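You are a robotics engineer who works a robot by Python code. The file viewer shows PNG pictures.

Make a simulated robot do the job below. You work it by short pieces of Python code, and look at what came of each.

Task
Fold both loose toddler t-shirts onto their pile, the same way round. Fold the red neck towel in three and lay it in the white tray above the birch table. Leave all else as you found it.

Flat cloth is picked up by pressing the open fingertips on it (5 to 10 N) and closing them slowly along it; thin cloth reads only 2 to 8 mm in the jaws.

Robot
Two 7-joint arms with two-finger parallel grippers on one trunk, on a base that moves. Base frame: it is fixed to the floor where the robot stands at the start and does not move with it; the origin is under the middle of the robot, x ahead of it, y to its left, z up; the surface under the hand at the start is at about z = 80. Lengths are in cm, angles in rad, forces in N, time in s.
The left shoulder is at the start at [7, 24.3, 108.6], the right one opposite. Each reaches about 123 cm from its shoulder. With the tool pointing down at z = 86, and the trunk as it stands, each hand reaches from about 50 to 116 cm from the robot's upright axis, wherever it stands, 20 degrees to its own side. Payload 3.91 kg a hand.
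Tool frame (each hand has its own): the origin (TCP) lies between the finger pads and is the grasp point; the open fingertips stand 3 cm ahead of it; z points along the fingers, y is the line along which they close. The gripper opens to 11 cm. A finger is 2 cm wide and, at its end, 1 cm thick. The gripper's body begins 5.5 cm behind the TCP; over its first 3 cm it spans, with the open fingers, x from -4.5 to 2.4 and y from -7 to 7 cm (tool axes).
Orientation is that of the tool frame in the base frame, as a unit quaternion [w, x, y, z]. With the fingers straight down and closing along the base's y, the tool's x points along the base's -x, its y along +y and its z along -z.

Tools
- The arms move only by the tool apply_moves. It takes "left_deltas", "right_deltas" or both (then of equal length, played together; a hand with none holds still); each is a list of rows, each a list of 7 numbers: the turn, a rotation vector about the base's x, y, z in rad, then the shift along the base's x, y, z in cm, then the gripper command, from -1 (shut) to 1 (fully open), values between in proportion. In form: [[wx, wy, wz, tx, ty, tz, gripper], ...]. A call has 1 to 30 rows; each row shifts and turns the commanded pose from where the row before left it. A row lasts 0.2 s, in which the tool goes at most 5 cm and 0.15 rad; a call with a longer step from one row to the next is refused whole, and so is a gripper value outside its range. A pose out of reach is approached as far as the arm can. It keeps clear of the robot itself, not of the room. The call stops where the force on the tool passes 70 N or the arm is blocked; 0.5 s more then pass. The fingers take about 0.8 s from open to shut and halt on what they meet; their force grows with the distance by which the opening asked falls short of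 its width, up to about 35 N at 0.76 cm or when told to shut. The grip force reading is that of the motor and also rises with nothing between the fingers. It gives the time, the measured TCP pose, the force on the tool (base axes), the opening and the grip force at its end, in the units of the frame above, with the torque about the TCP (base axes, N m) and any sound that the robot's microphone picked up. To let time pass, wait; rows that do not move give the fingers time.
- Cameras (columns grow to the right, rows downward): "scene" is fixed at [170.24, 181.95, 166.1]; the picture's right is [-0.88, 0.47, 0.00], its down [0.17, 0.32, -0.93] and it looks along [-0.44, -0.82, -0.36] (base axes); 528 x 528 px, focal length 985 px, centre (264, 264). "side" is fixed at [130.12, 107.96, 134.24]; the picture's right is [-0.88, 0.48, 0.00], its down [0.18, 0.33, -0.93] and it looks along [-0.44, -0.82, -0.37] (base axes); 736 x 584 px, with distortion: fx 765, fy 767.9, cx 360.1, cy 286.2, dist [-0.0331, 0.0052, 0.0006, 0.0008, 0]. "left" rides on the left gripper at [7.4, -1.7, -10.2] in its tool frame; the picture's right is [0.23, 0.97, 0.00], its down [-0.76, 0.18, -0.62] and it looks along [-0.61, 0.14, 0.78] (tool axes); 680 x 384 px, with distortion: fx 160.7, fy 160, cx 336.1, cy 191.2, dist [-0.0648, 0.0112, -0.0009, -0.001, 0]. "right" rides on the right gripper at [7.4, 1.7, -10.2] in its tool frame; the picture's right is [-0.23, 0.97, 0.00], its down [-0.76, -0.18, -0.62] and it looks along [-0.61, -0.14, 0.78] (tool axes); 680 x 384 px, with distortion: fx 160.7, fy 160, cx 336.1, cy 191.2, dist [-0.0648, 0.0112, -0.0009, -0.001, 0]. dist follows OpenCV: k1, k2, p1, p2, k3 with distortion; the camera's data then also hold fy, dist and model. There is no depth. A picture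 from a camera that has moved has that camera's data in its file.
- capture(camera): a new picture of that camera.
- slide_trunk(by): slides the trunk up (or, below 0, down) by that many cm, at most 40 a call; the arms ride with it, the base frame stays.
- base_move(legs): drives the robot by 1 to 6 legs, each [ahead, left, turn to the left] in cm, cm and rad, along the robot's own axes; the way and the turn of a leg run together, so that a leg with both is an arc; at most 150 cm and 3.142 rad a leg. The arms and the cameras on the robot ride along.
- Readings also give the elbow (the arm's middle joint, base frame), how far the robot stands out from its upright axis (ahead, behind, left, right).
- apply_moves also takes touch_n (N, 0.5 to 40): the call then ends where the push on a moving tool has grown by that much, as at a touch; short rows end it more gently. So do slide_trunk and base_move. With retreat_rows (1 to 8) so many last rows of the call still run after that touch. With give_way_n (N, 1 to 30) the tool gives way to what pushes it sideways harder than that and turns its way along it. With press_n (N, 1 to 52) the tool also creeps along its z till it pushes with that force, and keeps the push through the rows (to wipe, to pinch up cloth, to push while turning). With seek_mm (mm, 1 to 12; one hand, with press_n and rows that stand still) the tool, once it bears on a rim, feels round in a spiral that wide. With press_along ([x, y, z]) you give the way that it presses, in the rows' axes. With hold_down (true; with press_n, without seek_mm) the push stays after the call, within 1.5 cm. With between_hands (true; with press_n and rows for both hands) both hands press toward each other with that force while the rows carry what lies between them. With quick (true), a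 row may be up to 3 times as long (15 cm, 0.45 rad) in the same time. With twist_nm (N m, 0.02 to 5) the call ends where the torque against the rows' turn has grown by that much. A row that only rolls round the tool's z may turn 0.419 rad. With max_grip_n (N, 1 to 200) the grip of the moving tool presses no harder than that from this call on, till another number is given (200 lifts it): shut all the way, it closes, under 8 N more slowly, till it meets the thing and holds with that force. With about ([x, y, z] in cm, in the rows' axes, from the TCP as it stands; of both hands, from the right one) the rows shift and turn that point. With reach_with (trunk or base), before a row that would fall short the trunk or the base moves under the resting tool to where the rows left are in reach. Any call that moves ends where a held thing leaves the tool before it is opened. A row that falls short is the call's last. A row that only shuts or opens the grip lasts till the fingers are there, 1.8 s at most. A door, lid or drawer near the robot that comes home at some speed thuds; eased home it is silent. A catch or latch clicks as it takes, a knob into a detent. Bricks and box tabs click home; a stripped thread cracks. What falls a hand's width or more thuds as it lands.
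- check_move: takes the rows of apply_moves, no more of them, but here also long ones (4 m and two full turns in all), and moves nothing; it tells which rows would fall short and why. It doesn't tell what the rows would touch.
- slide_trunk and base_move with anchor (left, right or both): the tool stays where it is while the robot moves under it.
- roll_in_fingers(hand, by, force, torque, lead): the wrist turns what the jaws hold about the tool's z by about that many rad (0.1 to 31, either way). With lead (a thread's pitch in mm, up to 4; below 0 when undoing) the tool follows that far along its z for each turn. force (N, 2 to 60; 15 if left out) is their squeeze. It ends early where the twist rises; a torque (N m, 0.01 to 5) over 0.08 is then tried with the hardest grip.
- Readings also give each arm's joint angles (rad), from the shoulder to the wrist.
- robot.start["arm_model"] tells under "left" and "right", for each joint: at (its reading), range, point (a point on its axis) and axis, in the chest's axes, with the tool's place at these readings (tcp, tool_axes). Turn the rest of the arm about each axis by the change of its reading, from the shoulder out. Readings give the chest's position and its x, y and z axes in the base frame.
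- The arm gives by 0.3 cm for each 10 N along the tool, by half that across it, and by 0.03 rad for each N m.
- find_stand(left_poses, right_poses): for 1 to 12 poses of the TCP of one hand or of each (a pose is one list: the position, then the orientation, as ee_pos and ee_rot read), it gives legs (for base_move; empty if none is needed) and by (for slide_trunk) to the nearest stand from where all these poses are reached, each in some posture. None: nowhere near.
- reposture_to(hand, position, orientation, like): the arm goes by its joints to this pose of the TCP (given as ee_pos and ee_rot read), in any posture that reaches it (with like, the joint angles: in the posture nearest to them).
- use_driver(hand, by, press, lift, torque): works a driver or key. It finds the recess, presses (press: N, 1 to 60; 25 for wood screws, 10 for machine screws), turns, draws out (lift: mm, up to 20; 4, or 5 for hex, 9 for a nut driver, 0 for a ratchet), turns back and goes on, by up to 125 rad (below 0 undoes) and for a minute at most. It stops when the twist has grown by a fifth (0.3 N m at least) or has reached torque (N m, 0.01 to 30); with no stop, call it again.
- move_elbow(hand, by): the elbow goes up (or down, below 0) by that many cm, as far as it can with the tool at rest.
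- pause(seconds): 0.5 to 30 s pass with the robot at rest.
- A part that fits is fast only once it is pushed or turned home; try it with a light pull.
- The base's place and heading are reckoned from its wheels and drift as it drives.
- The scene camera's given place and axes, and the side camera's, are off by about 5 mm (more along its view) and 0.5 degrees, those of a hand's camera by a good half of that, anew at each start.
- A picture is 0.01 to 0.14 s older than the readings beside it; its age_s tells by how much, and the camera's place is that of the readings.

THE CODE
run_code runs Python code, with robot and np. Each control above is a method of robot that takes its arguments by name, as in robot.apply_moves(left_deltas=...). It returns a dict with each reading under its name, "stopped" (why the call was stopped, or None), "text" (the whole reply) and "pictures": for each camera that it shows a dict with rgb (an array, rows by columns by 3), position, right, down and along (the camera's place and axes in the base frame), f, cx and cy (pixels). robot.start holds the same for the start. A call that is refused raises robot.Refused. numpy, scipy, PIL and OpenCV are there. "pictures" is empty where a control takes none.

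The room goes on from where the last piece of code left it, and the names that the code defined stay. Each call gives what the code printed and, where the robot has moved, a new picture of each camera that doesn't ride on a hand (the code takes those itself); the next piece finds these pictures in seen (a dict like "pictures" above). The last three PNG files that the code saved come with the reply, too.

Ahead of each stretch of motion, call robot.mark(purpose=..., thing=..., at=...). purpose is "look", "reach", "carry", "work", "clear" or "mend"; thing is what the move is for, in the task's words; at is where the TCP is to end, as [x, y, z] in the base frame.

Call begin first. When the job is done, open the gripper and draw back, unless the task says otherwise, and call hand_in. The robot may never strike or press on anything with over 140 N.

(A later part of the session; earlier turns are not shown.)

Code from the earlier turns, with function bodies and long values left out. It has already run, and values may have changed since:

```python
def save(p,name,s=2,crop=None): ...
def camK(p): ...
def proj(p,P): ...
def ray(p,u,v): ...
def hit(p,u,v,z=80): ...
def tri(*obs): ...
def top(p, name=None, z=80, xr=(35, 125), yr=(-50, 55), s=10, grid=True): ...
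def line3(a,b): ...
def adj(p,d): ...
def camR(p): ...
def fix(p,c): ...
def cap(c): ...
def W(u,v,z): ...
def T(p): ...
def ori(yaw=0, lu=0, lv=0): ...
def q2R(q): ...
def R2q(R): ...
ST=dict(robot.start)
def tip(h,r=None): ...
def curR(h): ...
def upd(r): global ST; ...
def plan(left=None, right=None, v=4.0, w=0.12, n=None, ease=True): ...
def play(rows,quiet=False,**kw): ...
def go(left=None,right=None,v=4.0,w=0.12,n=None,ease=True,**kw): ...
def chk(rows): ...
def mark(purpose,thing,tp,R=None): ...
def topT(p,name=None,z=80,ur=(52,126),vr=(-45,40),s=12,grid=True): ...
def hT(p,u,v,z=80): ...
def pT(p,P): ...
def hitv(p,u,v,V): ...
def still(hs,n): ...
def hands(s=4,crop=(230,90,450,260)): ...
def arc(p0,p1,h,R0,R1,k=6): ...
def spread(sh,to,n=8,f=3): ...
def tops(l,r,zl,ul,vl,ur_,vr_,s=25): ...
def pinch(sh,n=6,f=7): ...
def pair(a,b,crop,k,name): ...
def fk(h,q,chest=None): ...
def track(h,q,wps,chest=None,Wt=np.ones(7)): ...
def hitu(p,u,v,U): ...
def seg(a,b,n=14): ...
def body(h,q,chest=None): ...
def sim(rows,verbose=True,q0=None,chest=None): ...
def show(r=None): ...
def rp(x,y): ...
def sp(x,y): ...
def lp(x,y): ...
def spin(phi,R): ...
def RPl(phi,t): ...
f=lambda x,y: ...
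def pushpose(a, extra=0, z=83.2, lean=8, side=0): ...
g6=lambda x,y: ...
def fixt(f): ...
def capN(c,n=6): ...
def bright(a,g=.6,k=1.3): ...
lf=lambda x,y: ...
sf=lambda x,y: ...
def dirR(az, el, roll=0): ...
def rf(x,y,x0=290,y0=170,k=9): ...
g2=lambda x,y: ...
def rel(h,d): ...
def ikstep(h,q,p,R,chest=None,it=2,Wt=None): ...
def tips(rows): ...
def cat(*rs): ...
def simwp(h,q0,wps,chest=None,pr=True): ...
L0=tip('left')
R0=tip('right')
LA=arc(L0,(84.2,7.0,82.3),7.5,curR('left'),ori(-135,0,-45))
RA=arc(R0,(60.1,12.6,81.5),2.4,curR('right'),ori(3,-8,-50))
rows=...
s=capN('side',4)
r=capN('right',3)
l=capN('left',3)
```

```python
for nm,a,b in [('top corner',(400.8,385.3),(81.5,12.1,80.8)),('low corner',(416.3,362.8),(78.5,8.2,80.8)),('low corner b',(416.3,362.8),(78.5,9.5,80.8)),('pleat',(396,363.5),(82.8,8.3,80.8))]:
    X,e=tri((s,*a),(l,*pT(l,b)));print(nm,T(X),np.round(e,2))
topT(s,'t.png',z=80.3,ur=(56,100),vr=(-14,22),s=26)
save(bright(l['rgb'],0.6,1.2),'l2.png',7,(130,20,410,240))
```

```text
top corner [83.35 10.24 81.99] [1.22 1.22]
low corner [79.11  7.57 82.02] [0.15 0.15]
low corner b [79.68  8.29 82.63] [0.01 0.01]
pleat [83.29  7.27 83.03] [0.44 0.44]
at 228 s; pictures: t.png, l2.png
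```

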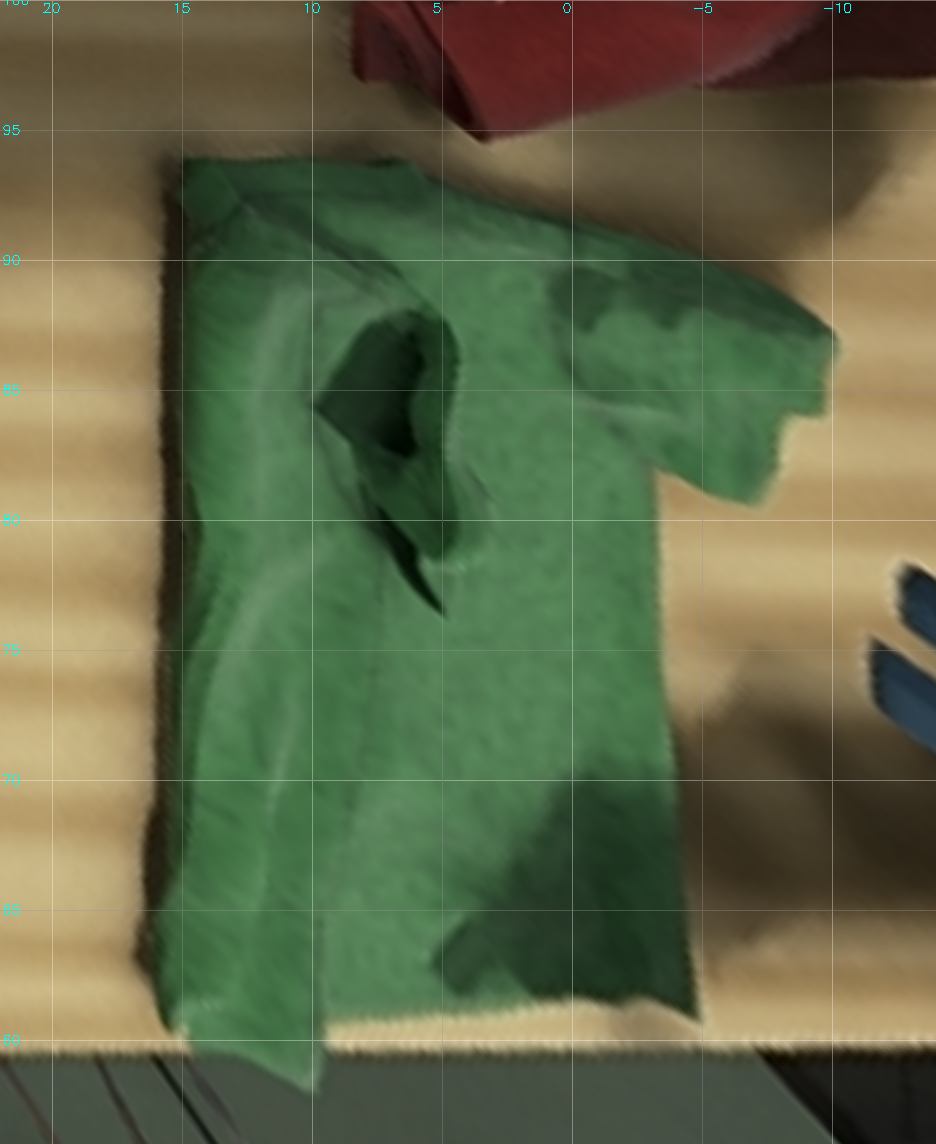

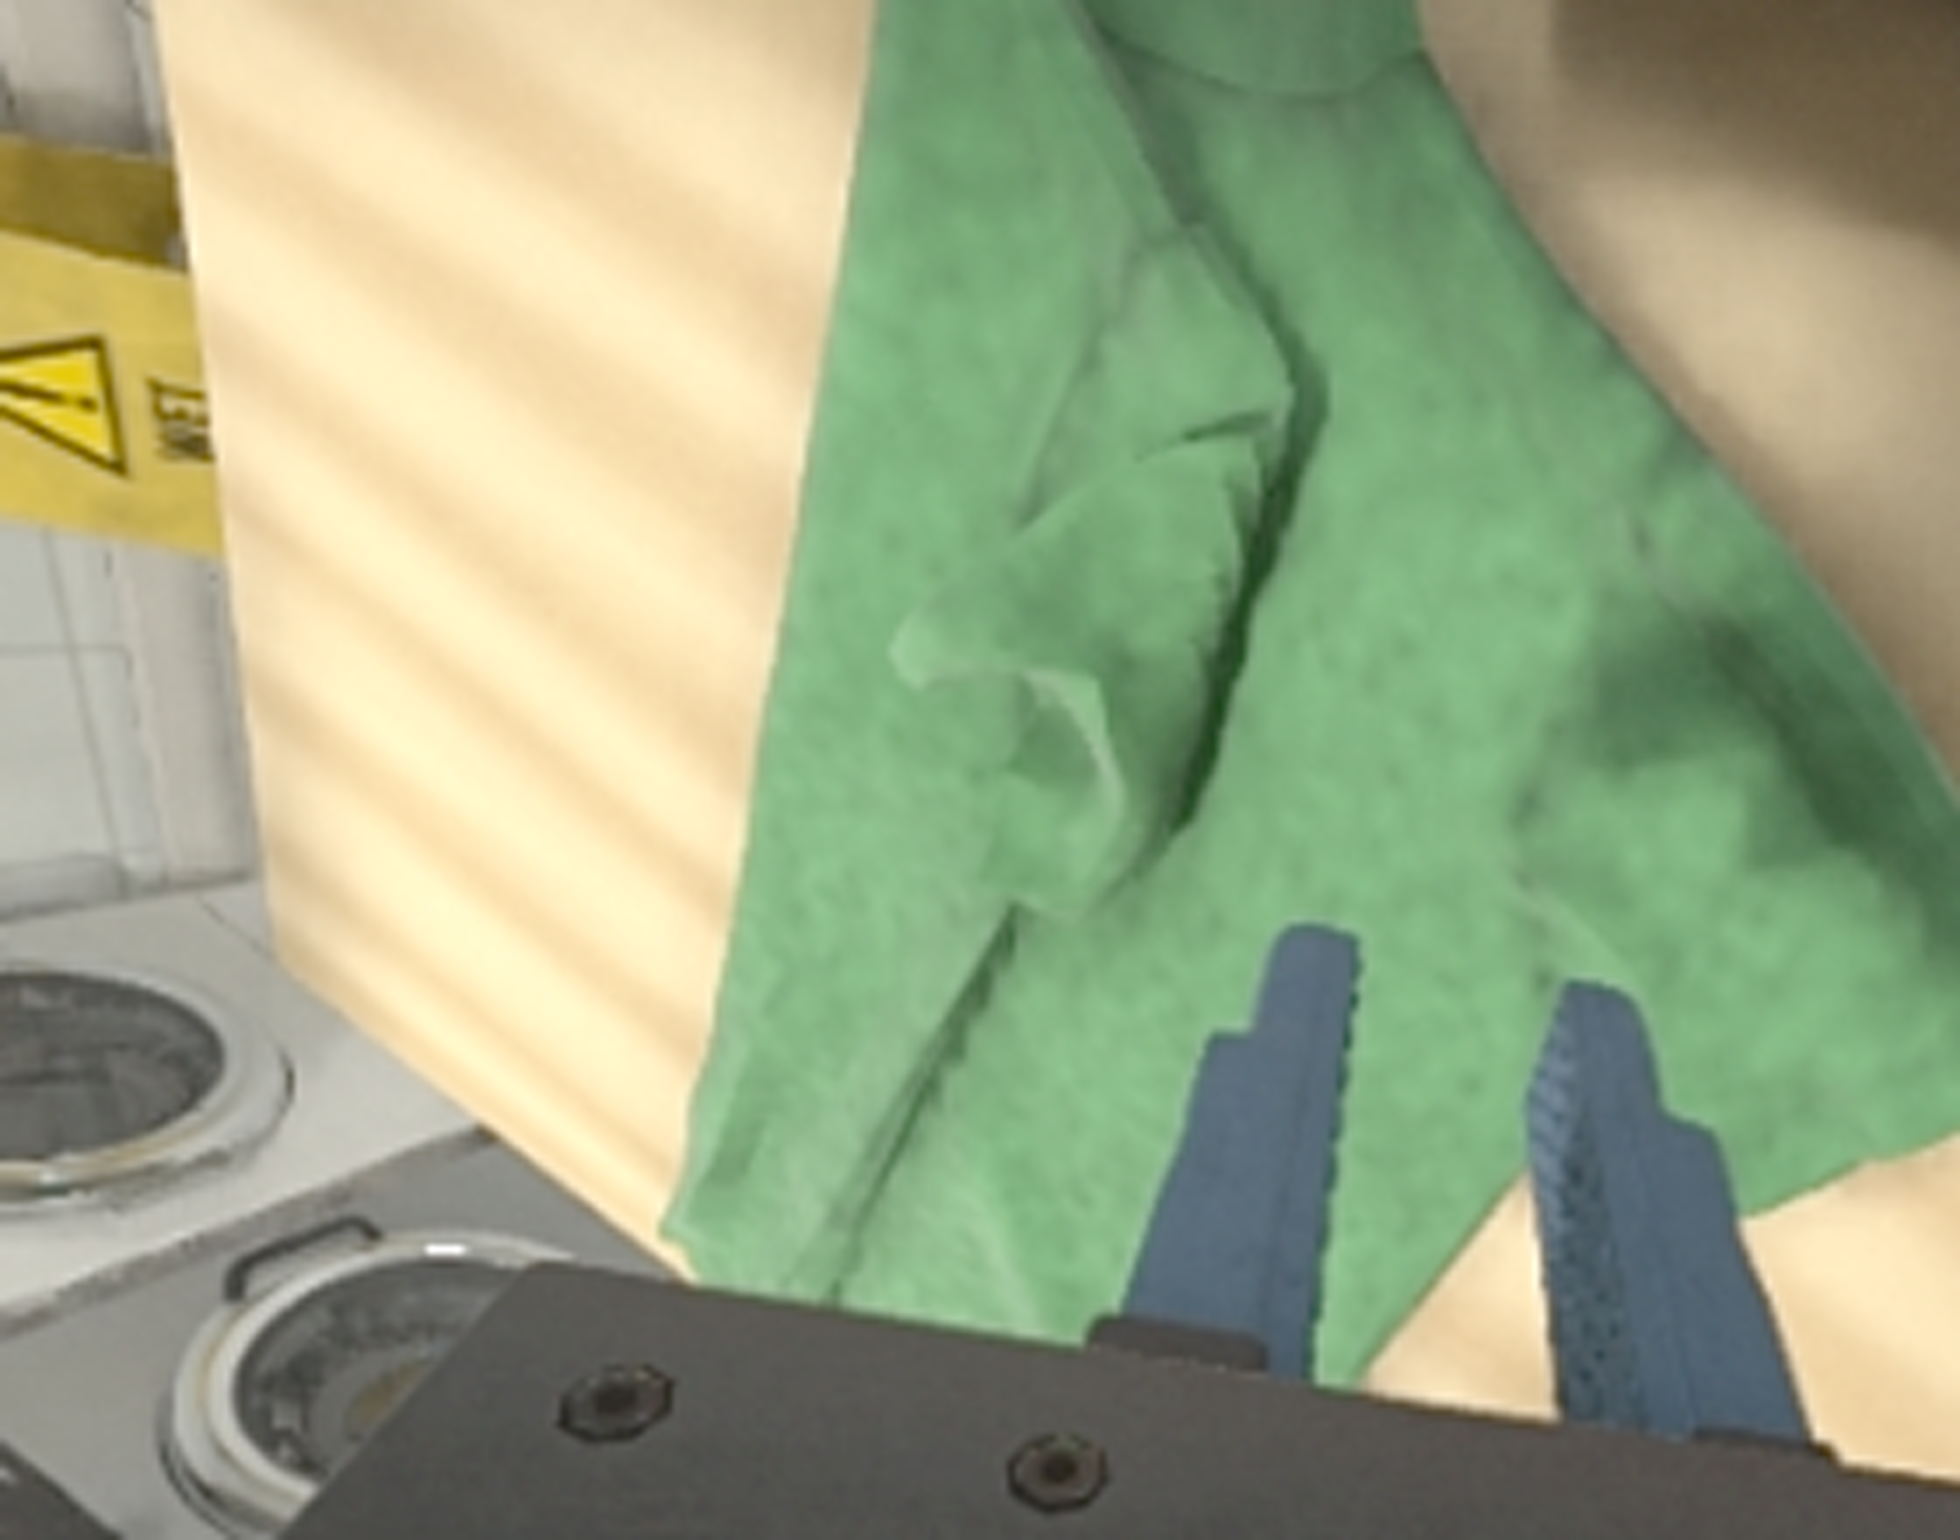

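```python
rows=plan(left=[((84.3,7,87),ori(-176,0,-10),0.4),((84.2,12.6,85),ori(-180,0,-3),0),((84.2,12.4,81.8),ori(-180,0,0),0),((84.2,7,81.5),ori(-180,0,2),0),((84.2,2,81.3),ori(-180,0,4),0),((84.7,-1.5,84.3),ori(-190,0,2),1.6),((85.35,-6.3,83.5),ori(-205,0,0),2.5)],
          right=[((61.1,2,85.6),ori(3,-6,-21),None),((61.4,1.2,85.2),ori(3,-5,-17),None),((61.6,0.6,84.9),ori(3,-4,-14),None),((61.9,-0.2,84.5),ori(3,-3,-10),None),((62.1,-0.8,84.2),ori(4,-2,-6),None),((62.3,-1.3,83.8),ori(4,-1,-3),None),((62.4,-1.7,83.5),ori(4,0,0),None)],v=2.6,w=0.12)
sim(rows)
mark('work','green t-shirt left sleeve',(84.2,2,81.3),ori(-180))
play(rows)
s=capN('side',4); r=capN('right',3); l=capN('left',3)
save(bright(s['rgb'],0.65,1.15),'s2.png',6,(280,280,600,470))
topT(r,'t2.png',z=80.5,ur=(56,70),vr=(-10,20),s=36)
topT(l,'t.png',z=80.6,ur=(70,100),vr=(-14,22),s=28)
```

```text
16 rows; tight: {'right rack': (2.41, 15, 'upper')}
    left elbow [ 64.45  37.38 120.83] [ 1.56  0.57 -1.86  1.57  1.55 -1.27 -2.36]
    right elbow [ 51.32 -47.72 122.77] [ 1.6   0.27 -1.92  1.91 -1.67  1.24 -1.78]
t 231.5 stopped None
  left tip [85.36 -6.29 83.48] w 2.61 ff 0.1 F [ 0.2  -0.04  0.1 ] elb [ 64.1   37.57 120.7 ] q [ 1.55  0.57 -1.85  1.57  1.55 -1.27 -2.37]
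  right tip [62.42 -1.7  83.47] w 2.4 ff 0.1 F [0.26 0.25 0.1 ] elb [ 50.83 -47.79 122.7 ] q [ 1.6   0.28 -1.92  1.91 -1.67  1.24 -1.78]
at 232 s; pictures: scene, side, s2.png, t2.png, t.png
```

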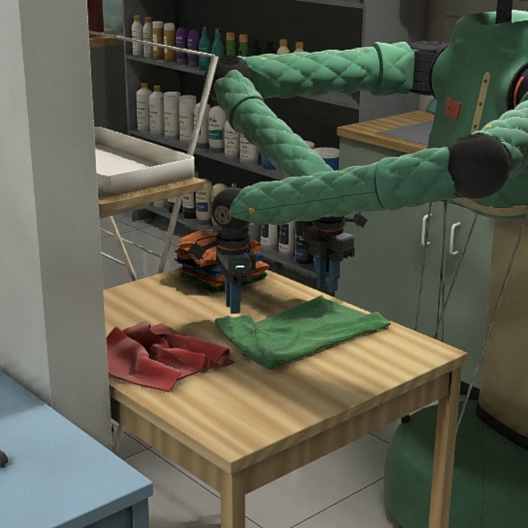

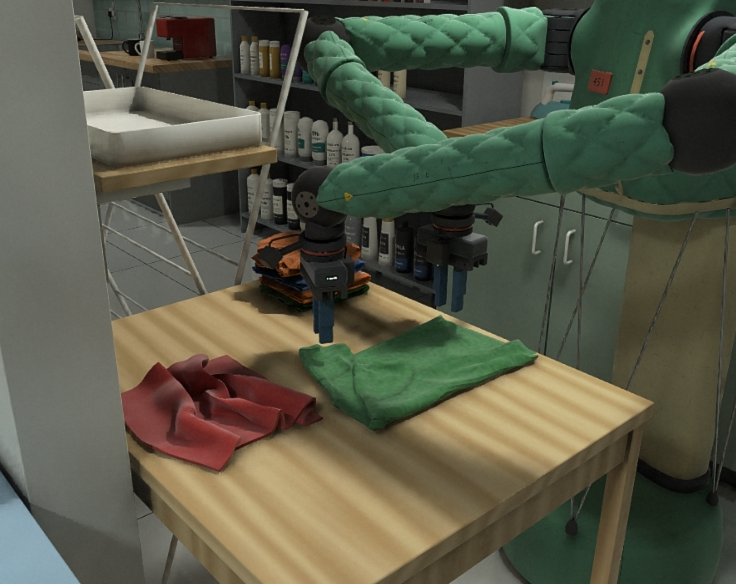

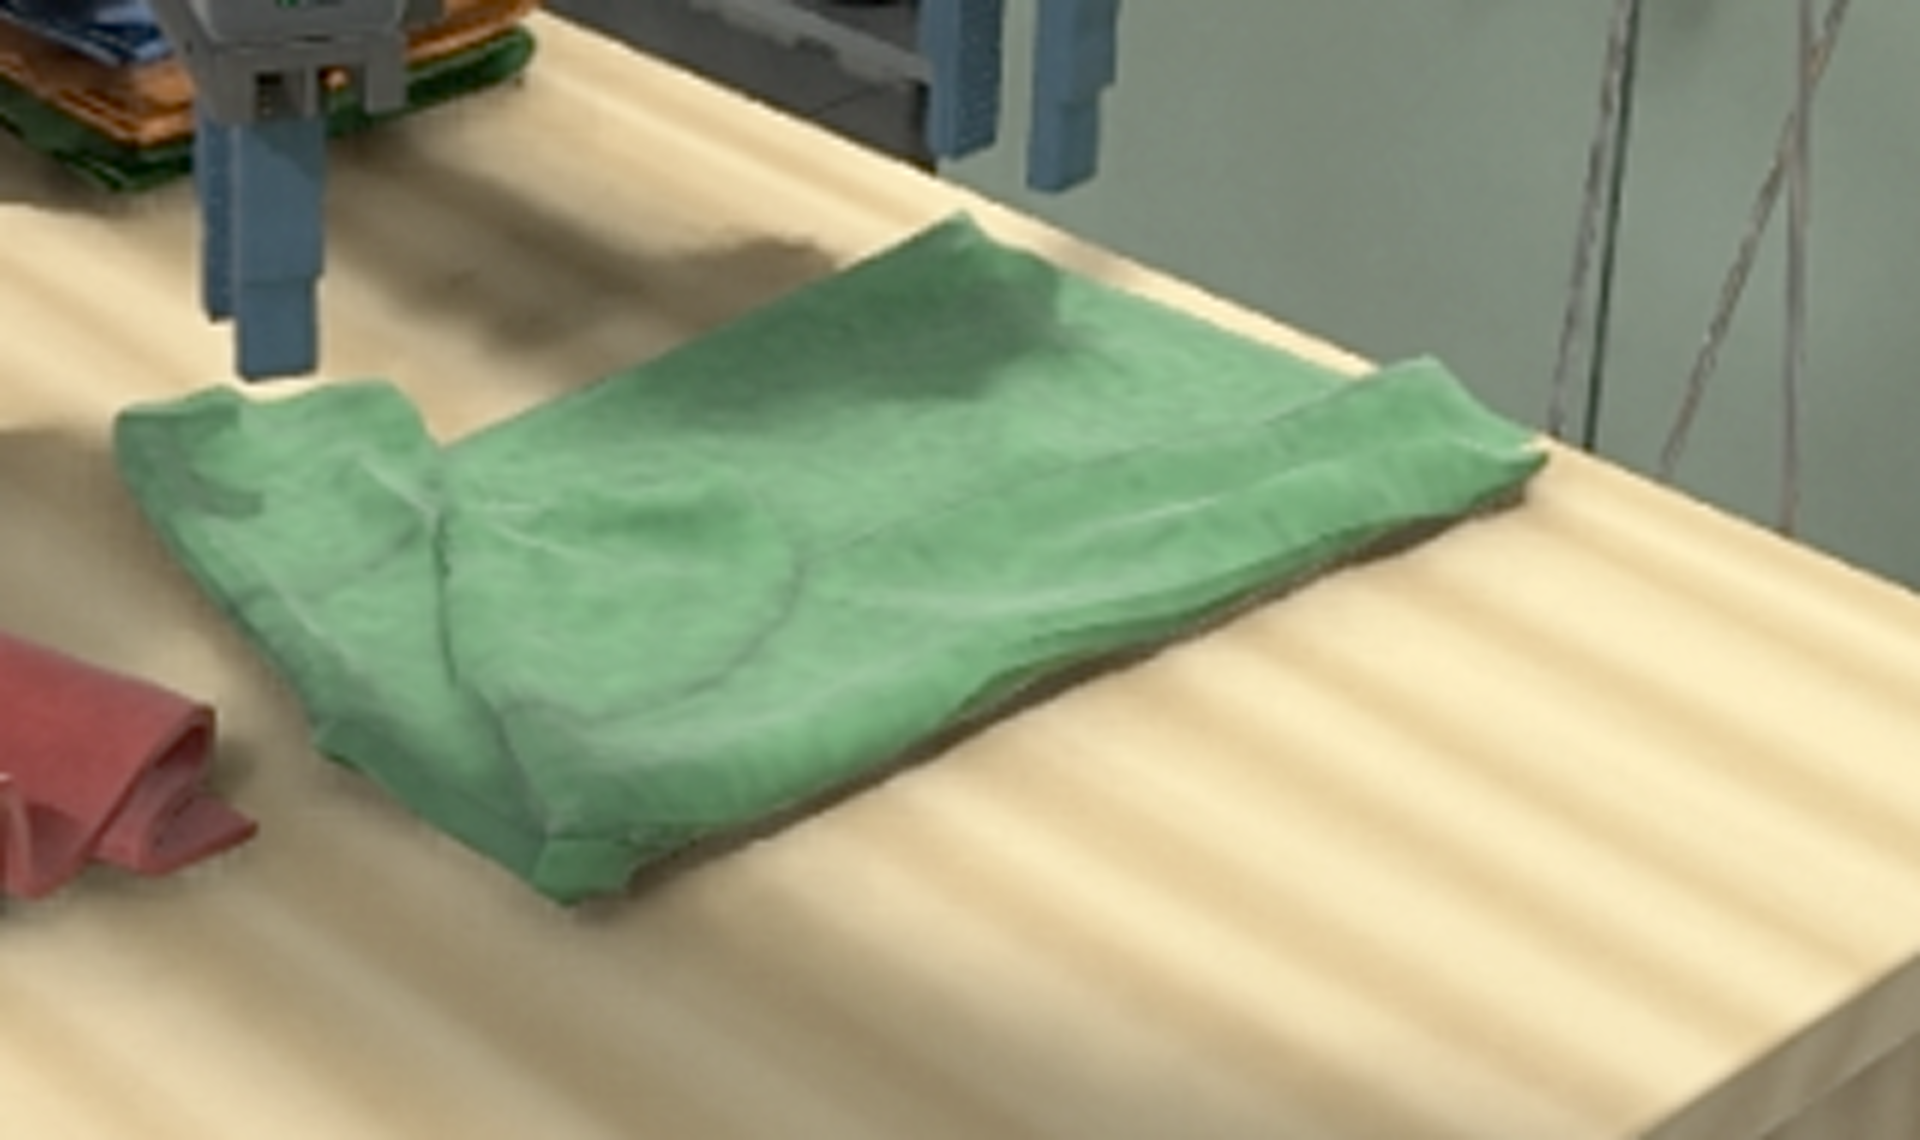

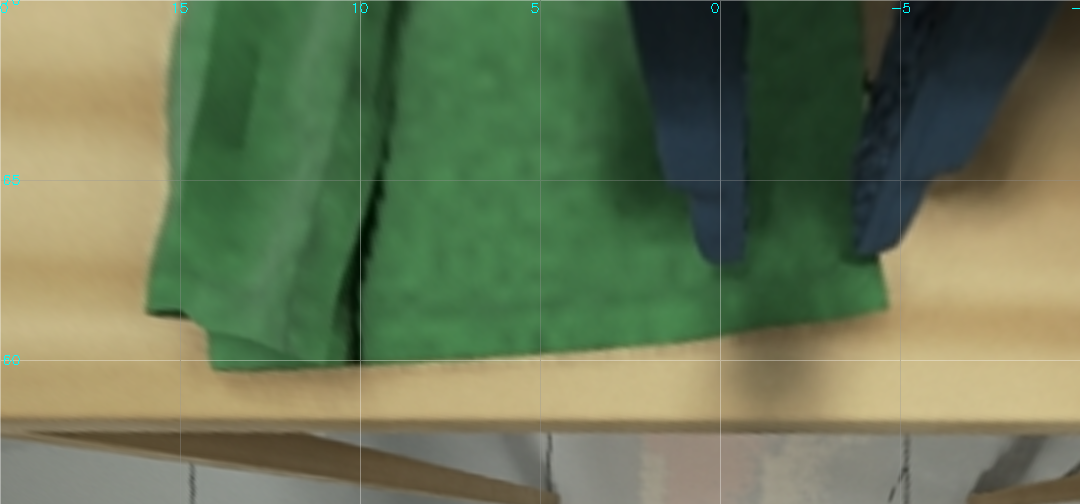

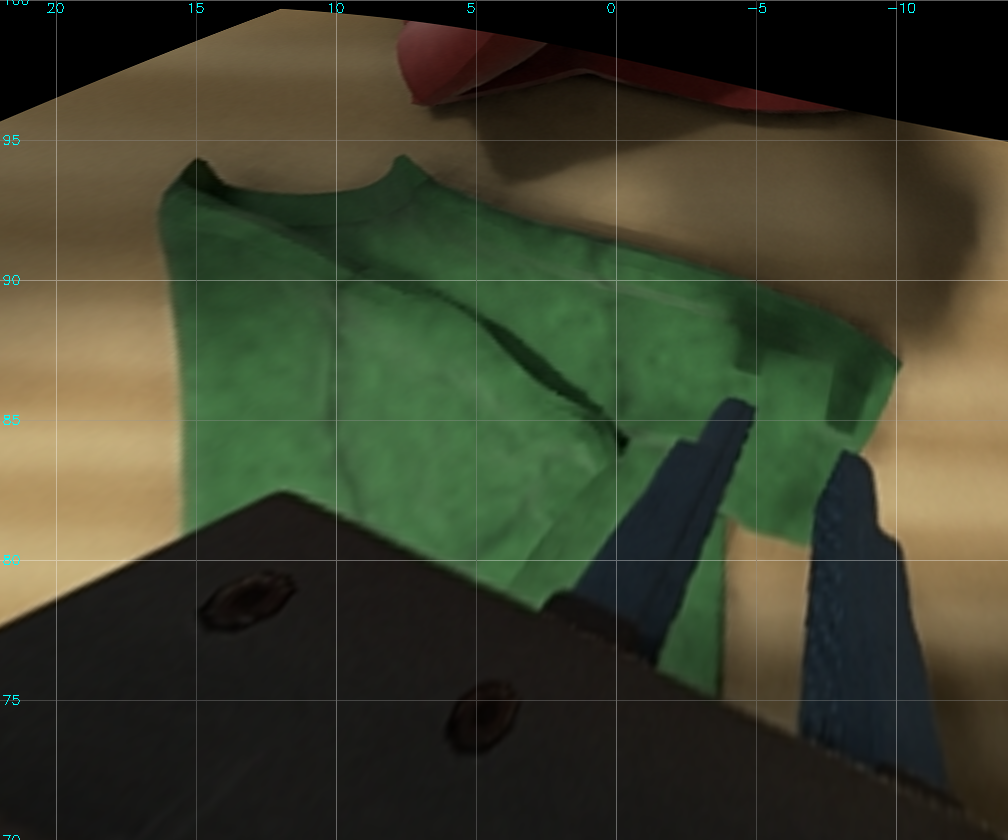

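```python
print([k for k in ST if 'lean' in k])
mark('reach','green t-shirt right cuff and hem corner',(62.3,-2.0,80.3),ori(4))
upd(robot.move_elbow(hand='right',by=-15)); show()
rows=plan(left=[((85.35,-6.3,80.6),ori(-205),2.5)],right=[((62.3,-2.0,80.6),ori(4),2.4)],v=1.4,w=0.1)
sim(rows);play(rows)
play(still(['left','right'],3),press_n=7)
pinch({'left':(0.46,0.98,0),'right':(-0.07,1.05,0)})
l,r=hands(5,(250,80,430,220))
L0=tip('left');R0=tip('right')
LA=arc(L0,(85.3,7.2,82.5),5.8,curR('left'),ori(-205,0,48))
RA=arc(R0,(62.0,4.9,81.5),2.4,curR('right'),ori(4,-6,48))
rows=plan(left=LA,right=RA,v=2.6,w=0.11)
print(robot.check_move(**rows)['text'][:200]);sim(rows)
```

```text
[]
t 233.0 stopped None
  left tip [85.35 -6.27 83.47] w 2.61 ff 0.2 F [ 0.24  0.15 -0.3 ] elb [ 64.    37.59 120.7 ] q [ 1.55  0.57 -1.85  1.56  1.55 -1.27 -2.37]
  right tip [62.38 -1.7  83.47] w 2.4 ff 0.0 F [-0.62  0.44  0.1 ] elb [ 47.44 -49.69 107.2 ] q [ 1.27  0.33 -1.57  1.91 -1.88  1.57 -1.85]
4 rows; tight: {}
    left elbow [ 64.55  36.87 119.21] [ 1.53  0.56 -1.87  1.54  1.53 -1.25 -2.36]
    right elbow [ 47.23 -49.87 105.67] [ 1.25  0.33 -1.6   1.89 -1.91  1.55 -1.86]
t 234.2 stopped None
  left tip [85.38 -6.33 80.62] w 2.61 ff 0.1 F [0.12 0.08 0.1 ] elb [ 64.16  36.94 119.2 ] q [ 1.52  0.56 -1.86  1.55  1.52 -1.25 -2.35]
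  right tip [62.3  -1.99 80.53] w 2.4 ff 0.0 F [0.02 0.1  0.2 ] elb [ 46.93 -49.68 105.9 ] q [ 1.25  0.33 -1.6   1.9  -1.92  1.54 -1.85]
t 235.5 stopped None
  left tip [85.35 -6.38 80.21] w 2.49 ff 0.0 F [-0.24 -0.15  8.  ] elb [ 64.21  36.72 118.8 ] q [ 1.51  0.56 -1.85  1.53  1.52 -1.25 -2.36]
  right tip [62.34 -1.95 80.2 ] w 2.4 ff 0.2 F [-1.28 -1.15  8.3 ] elb [ 46.93 -49.68 105.8 ] q [ 1.25  0.33 -1.6   1.89 -1.92  1.54 -1.86]
t 242.4 stopped None
  left tip [85.83 -5.42 80.23] w 0.3 ff 14.2 F [-0.62 -1.4   5.5 ] elb [ 63.98  37.49 118.7 ] q [ 1.51  0.57 -1.85  1.54  1.51 -1.25 -2.38]
  right tip [62.34 -1.02 80.2 ] w 0.36 ff 11.3 F [ 0.19 -2.81  9.1 ] elb [ 47.34 -48.75 105.7 ] q [ 1.25  0.31 -1.61  1.88 -1.92  1.54 -1.85]
every row is in reach
9 rows; tight: {'left joint': (0.0, 8, 7), 'left table': (3.94, 8, 'body'), 'right joint': (0.13, 8, 6), 'right rack': (5.51, 4, 'upper'), 'right table': (2.66, 8, 'body')}
    left elbow [ 48.43  57.86 103.7 ] [ 0.92  0.97 -1.13  1.64  1.89 -0.91 -3.  ]
    right elbow [ 55.92 -21.81 122.07] [ 1.6  -0.22 -2.1   1.59 -1.65  1.88 -1.62]
at 242 s; pictures: scene, side, h.png
```

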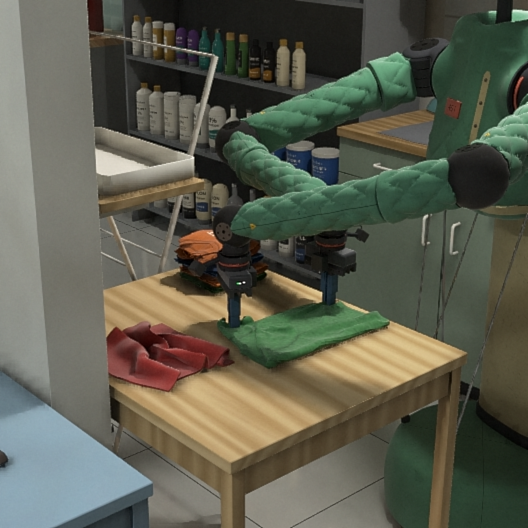

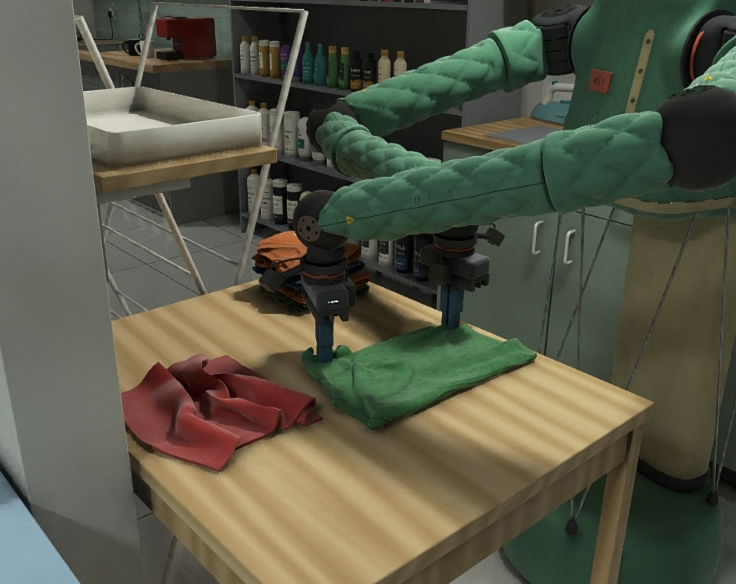

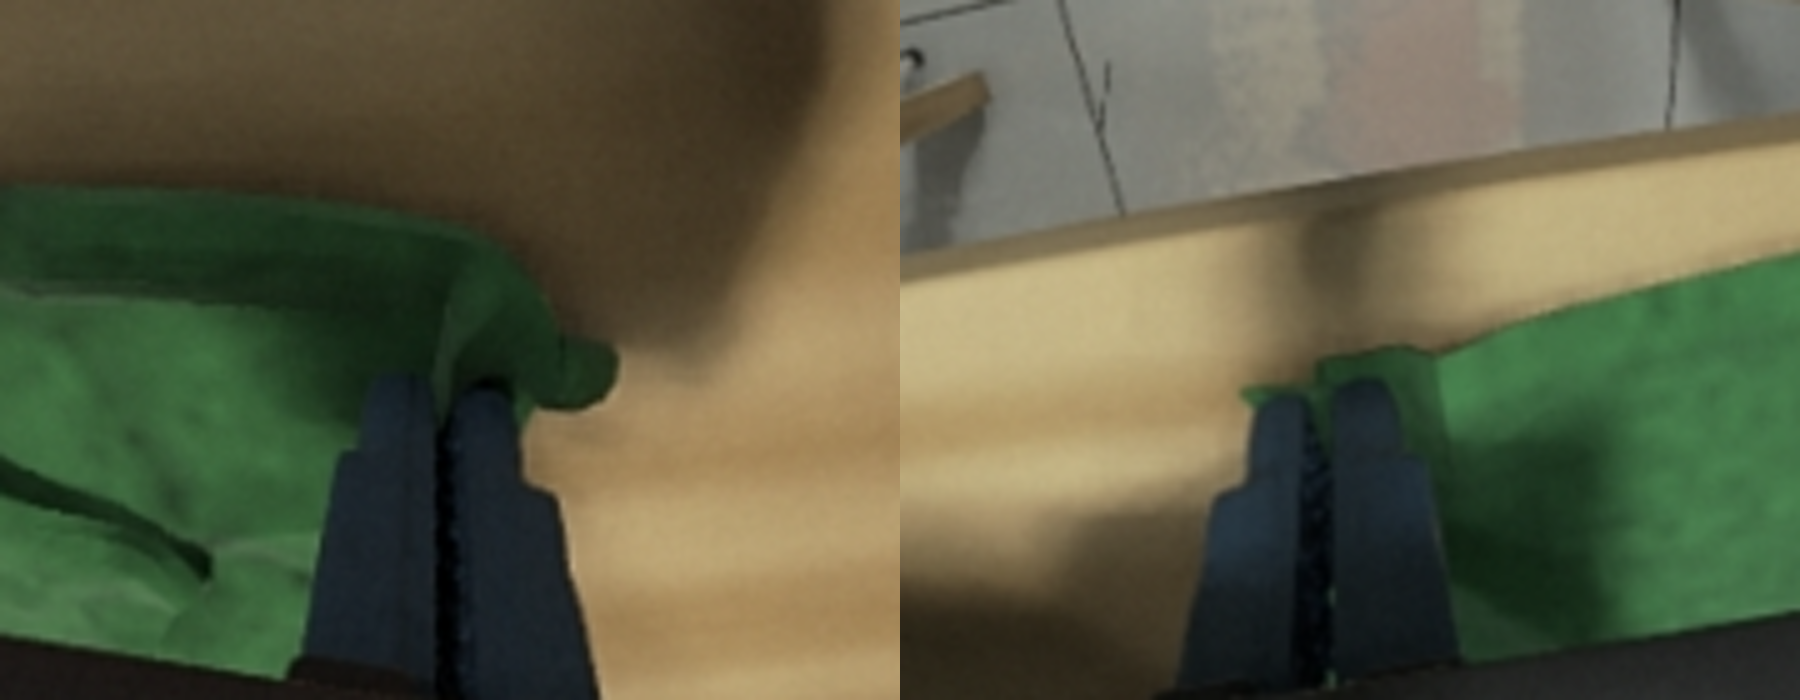

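```python
LA=arc(L0,(85.3,7.3,82.5),5.8,curR('left'),ori(-185,-8,50))
RA=arc(R0,(62.0,4.9,81.5),2.4,curR('right'),ori(4,-8,45))
rows=plan(left=LA,right=RA,v=2.4,w=0.10)
ck=robot.check_move(**rows)['text'][:200];print(ck);sim(rows)
assert ck.startswith('every')
mark('work','green t-shirt right side',(85.3,7.3,82.5),ori(-185,-8,50))
play(rows)
s=capN('side',3); r=capN('right',3); l=capN('left',3)
save(bright(s['rgb'],0.65,1.15),'s2.png',6,(280,280,600,470))
a=np.concatenate([bright(r['rgb'][40:250,180:520],0.65,1.1),bright(l['rgb'][40:250,180:520],0.65,1.1)],0)
save(a,'h.png',4)
print([k for k in ST if 'lean' in k])
```

```text
every row is in reach
11 rows; tight: {'left joint': (0.26, 10, 7), 'left table': (3.37, 10, 'body'), 'right joint': (0.13, 10, 6), 'right rack': (5.53, 4, 'upper'), 'right table': (3.14, 10, 'body')}
    left elbow [ 49.53  59.77 110.92] [ 1.17  1.04 -1.51  1.71  2.02 -0.61 -2.75]
    right elbow [ 55.98 -23.8  120.83] [ 1.57 -0.19 -2.06  1.62 -1.72  1.88 -1.6 ]
t 245.1 stopped None
  left tip [85.35  7.4  82.18] w 0.27 ff 13.4 F [ 0.05 -0.22 -0.4 ] elb [ 49.35  59.7  110.7 ] q [ 1.16  1.04 -1.51  1.71  2.01 -0.61 -2.74]
  right tip [61.96  4.99 81.28] w 0.33 ff 10.1 F [ 0.61 -0.03  1.2 ] elb [ 55.69 -22.74 123.  ] q [ 1.61 -0.21 -2.1   1.63 -1.67  1.82 -1.59]
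[]
at 245 s; pictures: scene, side, s2.png, h.png
```

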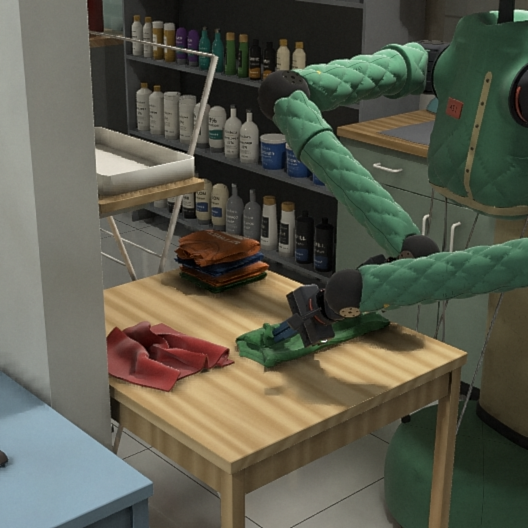

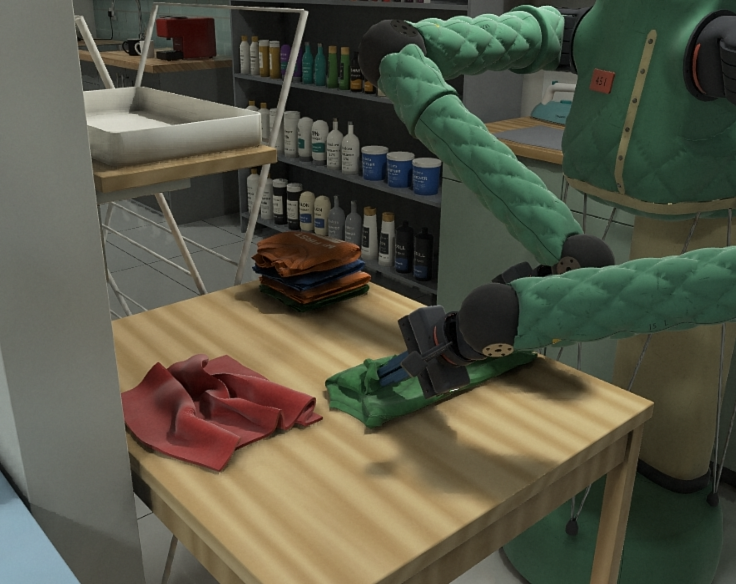

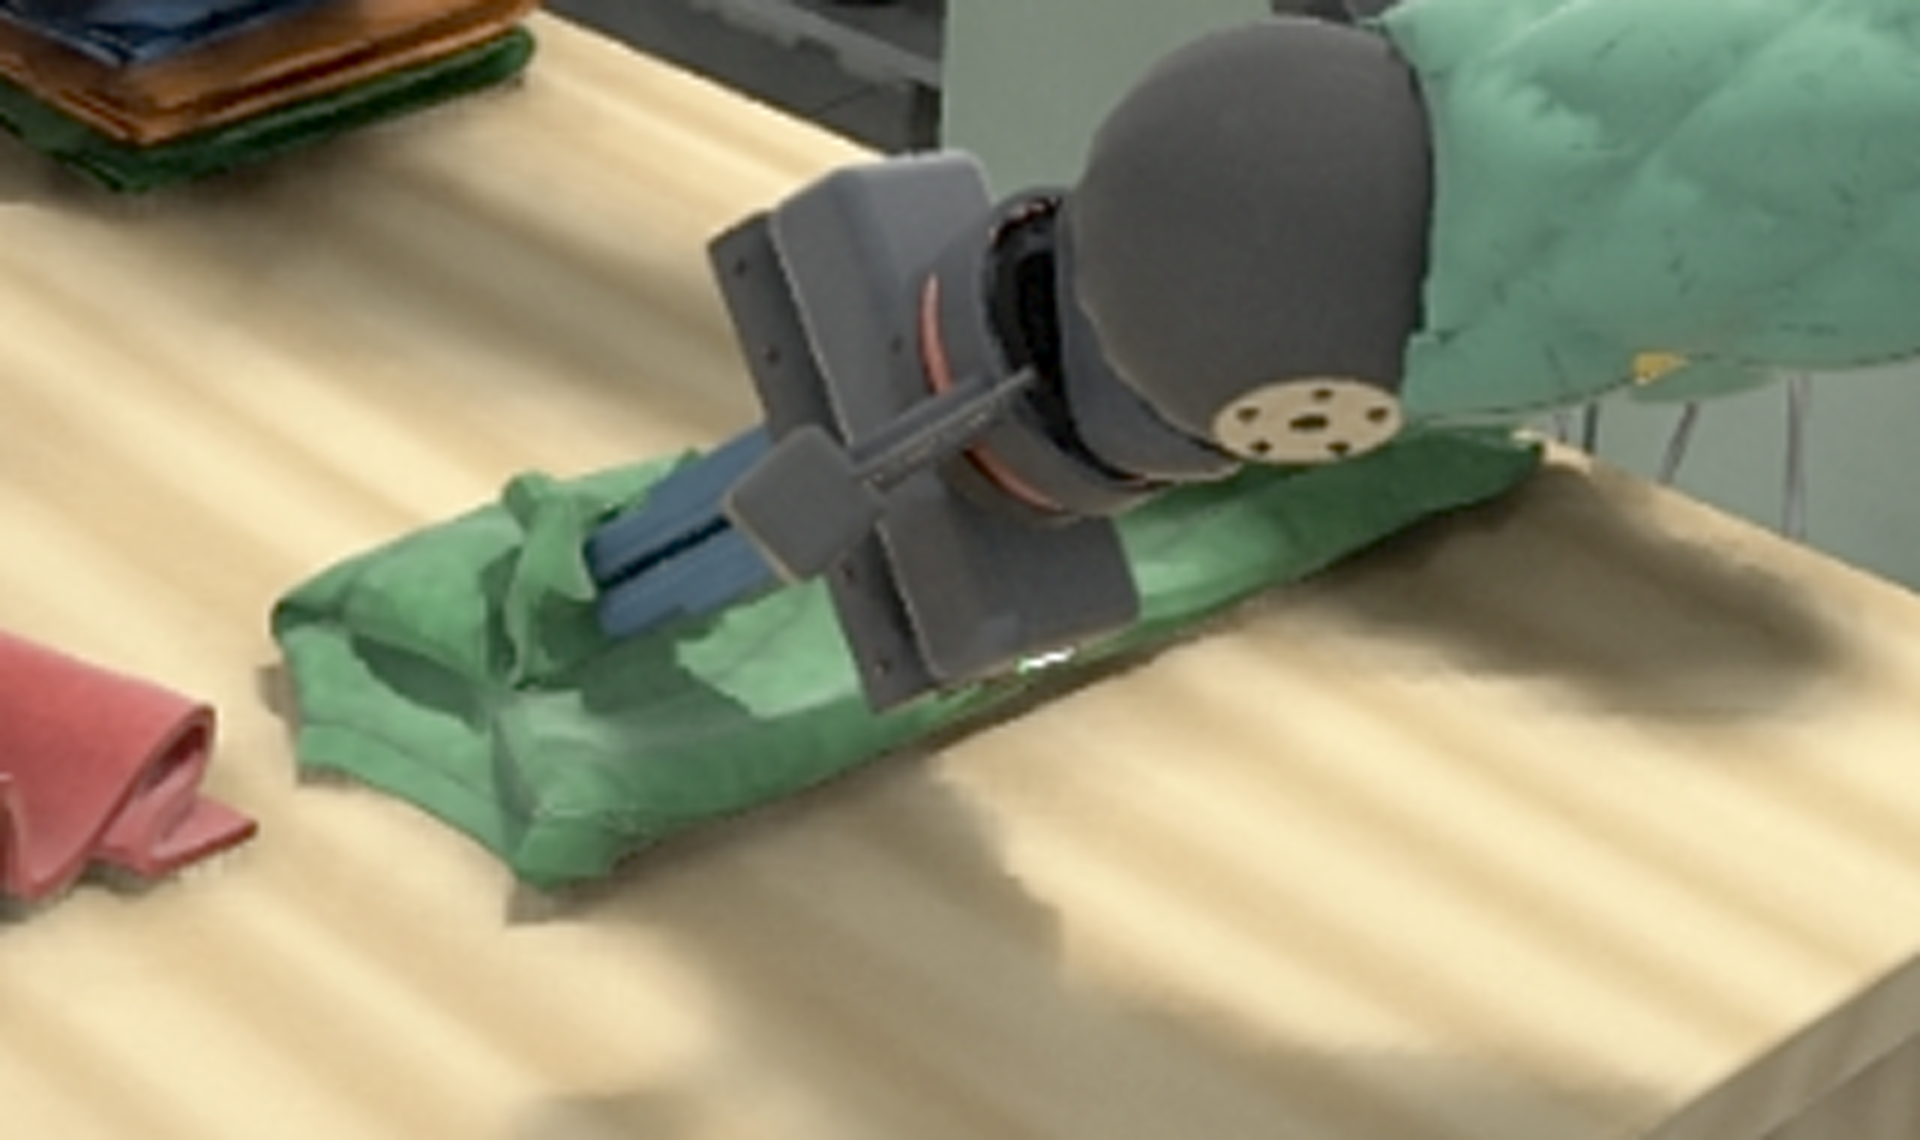

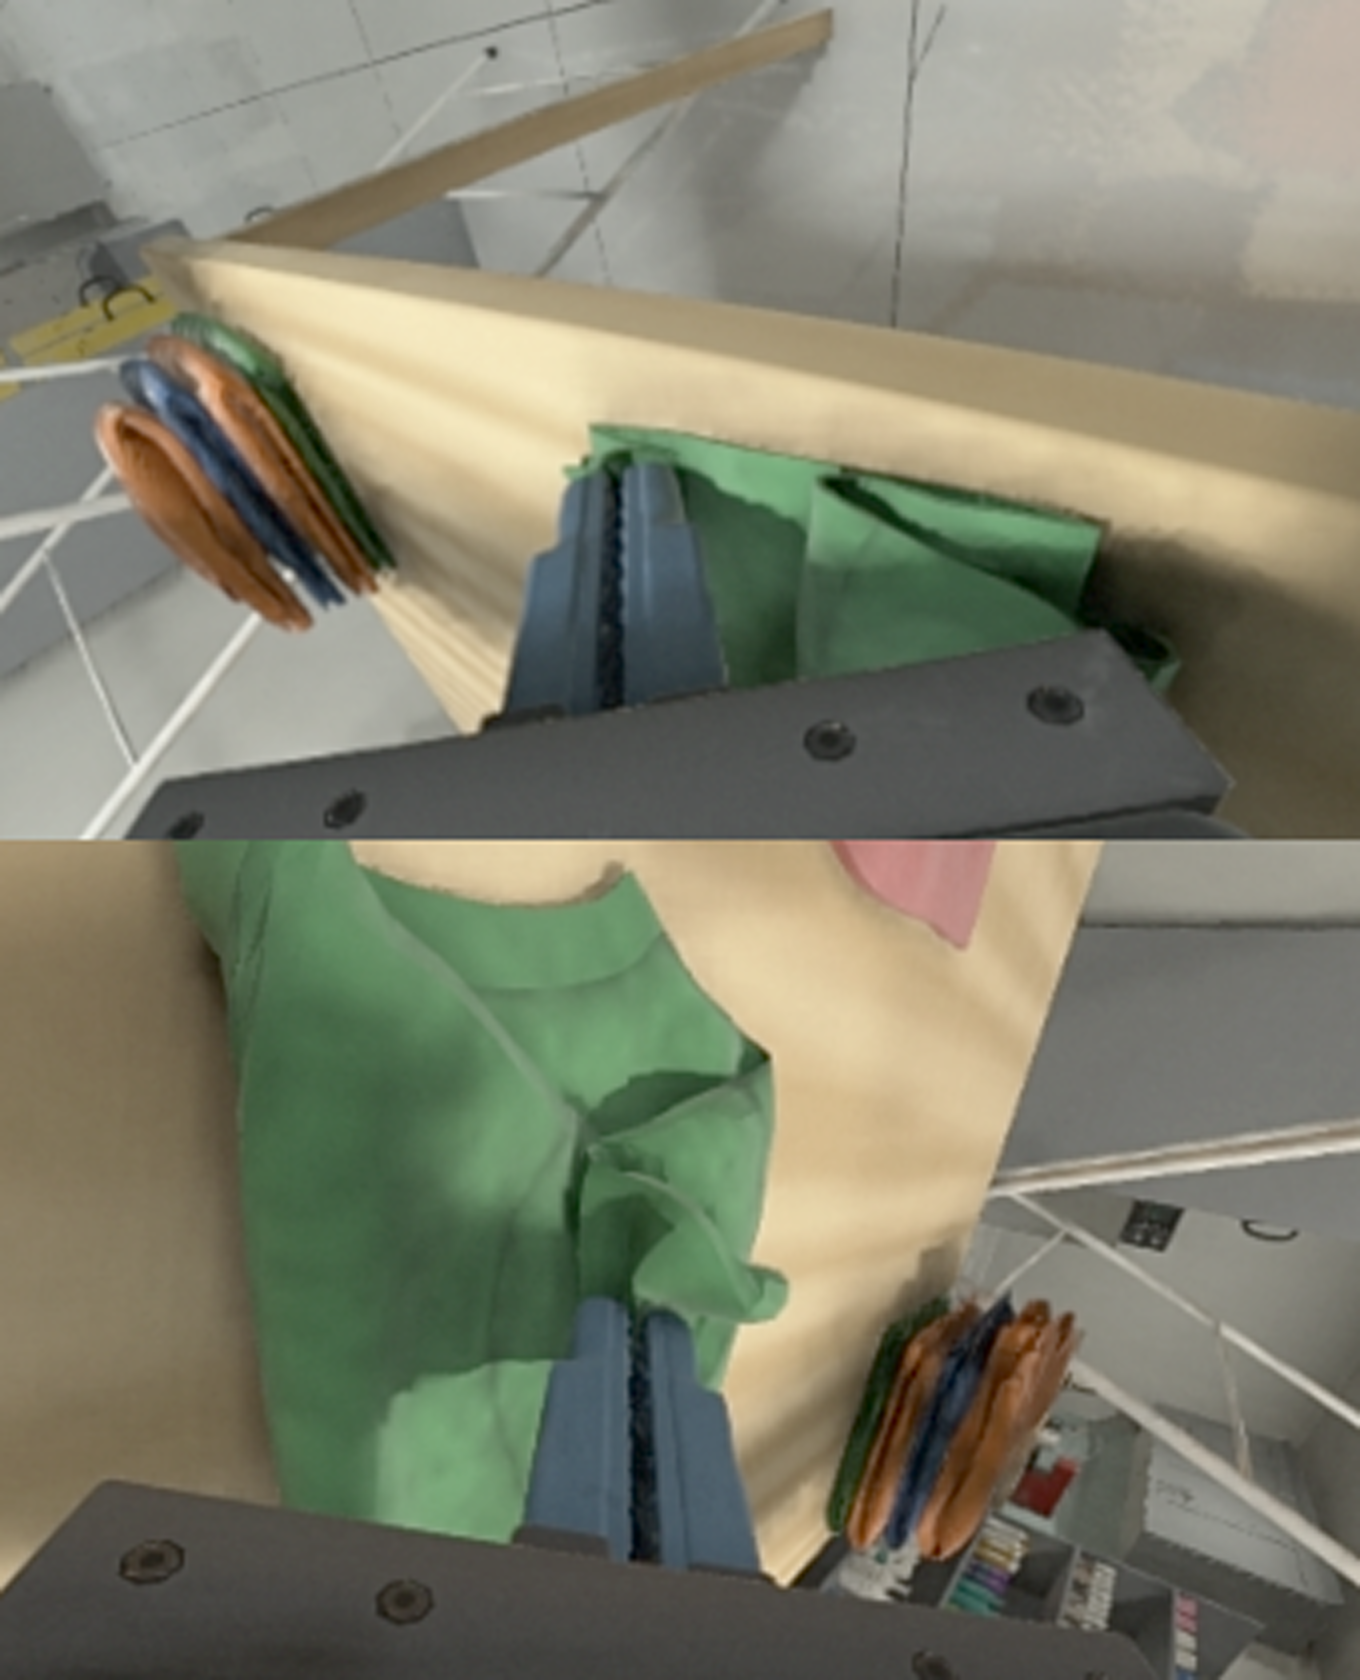

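```python
mark('clear','green t-shirt right side',(85.3,10.5,88),ori(-182,-5,20))
play({h+'_deltas':[[0,0,0,0,0,0.17,1.8/5.5-1]]*3 for h in('left','right')},quiet=True)
rows=plan(left=[((85.1,10.3,85.8),None,2.0),((85.3,9,88),ori(-182,-5,20),1.6)],right=[((61.6,7.6,85),None,2.0),((62,6.5,87),ori(4,-8,15),2.4)],v=2.2,w=0.12)
sim(rows);play(rows)
s=capN('side',3); r=capN('right',3); l=capN('left',3)
save(bright(s['rgb'],0.65,1.15),'s2.png',6,(280,280,600,470))
a=np.concatenate([bright(r['rgb'][40:250,180:520],0.65,1.1),bright(l['rgb'][40:250,180:520],0.65,1.1)],0)
save(a,'h.png',4)
topT(l,'t.png',z=81.2,ur=(72,100),vr=(-4,22),s=32)
```

```text
8 rows; tight: {'left joint': (0.25, 1, 7), 'left table': (4.57, 0, 'body'), 'right joint': (0.15, 1, 6), 'right rack': (2.95, 7, 'upper'), 'right table': (4.43, 0, 'body')}
    left elbow [ 54.38  56.74 118.74] [ 1.48  0.97 -1.69  1.77  1.59 -1.04 -2.19]
    right elbow [ 55.07 -35.1  124.46] [ 1.63  0.04 -1.89  1.84 -1.75  1.52 -1.6 ]
t 248.7 stopped None
  left tip [85.24  8.82 87.93] w 1.77 ff 0.1 F [ 0.17 -0.14 -0.1 ] elb [ 54.03  56.31 119.  ] q [ 1.48  0.97 -1.69  1.77  1.58 -1.04 -2.19]
  right tip [62.05  6.37 86.94] w 2.43 ff 0.0 F [ 0.26  0.25 -0.2 ] elb [ 54.66 -35.63 124.4 ] q [ 1.63  0.04 -1.89  1.85 -1.75  1.51 -1.59]
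at 249 s; pictures: scene, side, s2.png, h.png, t.png
```

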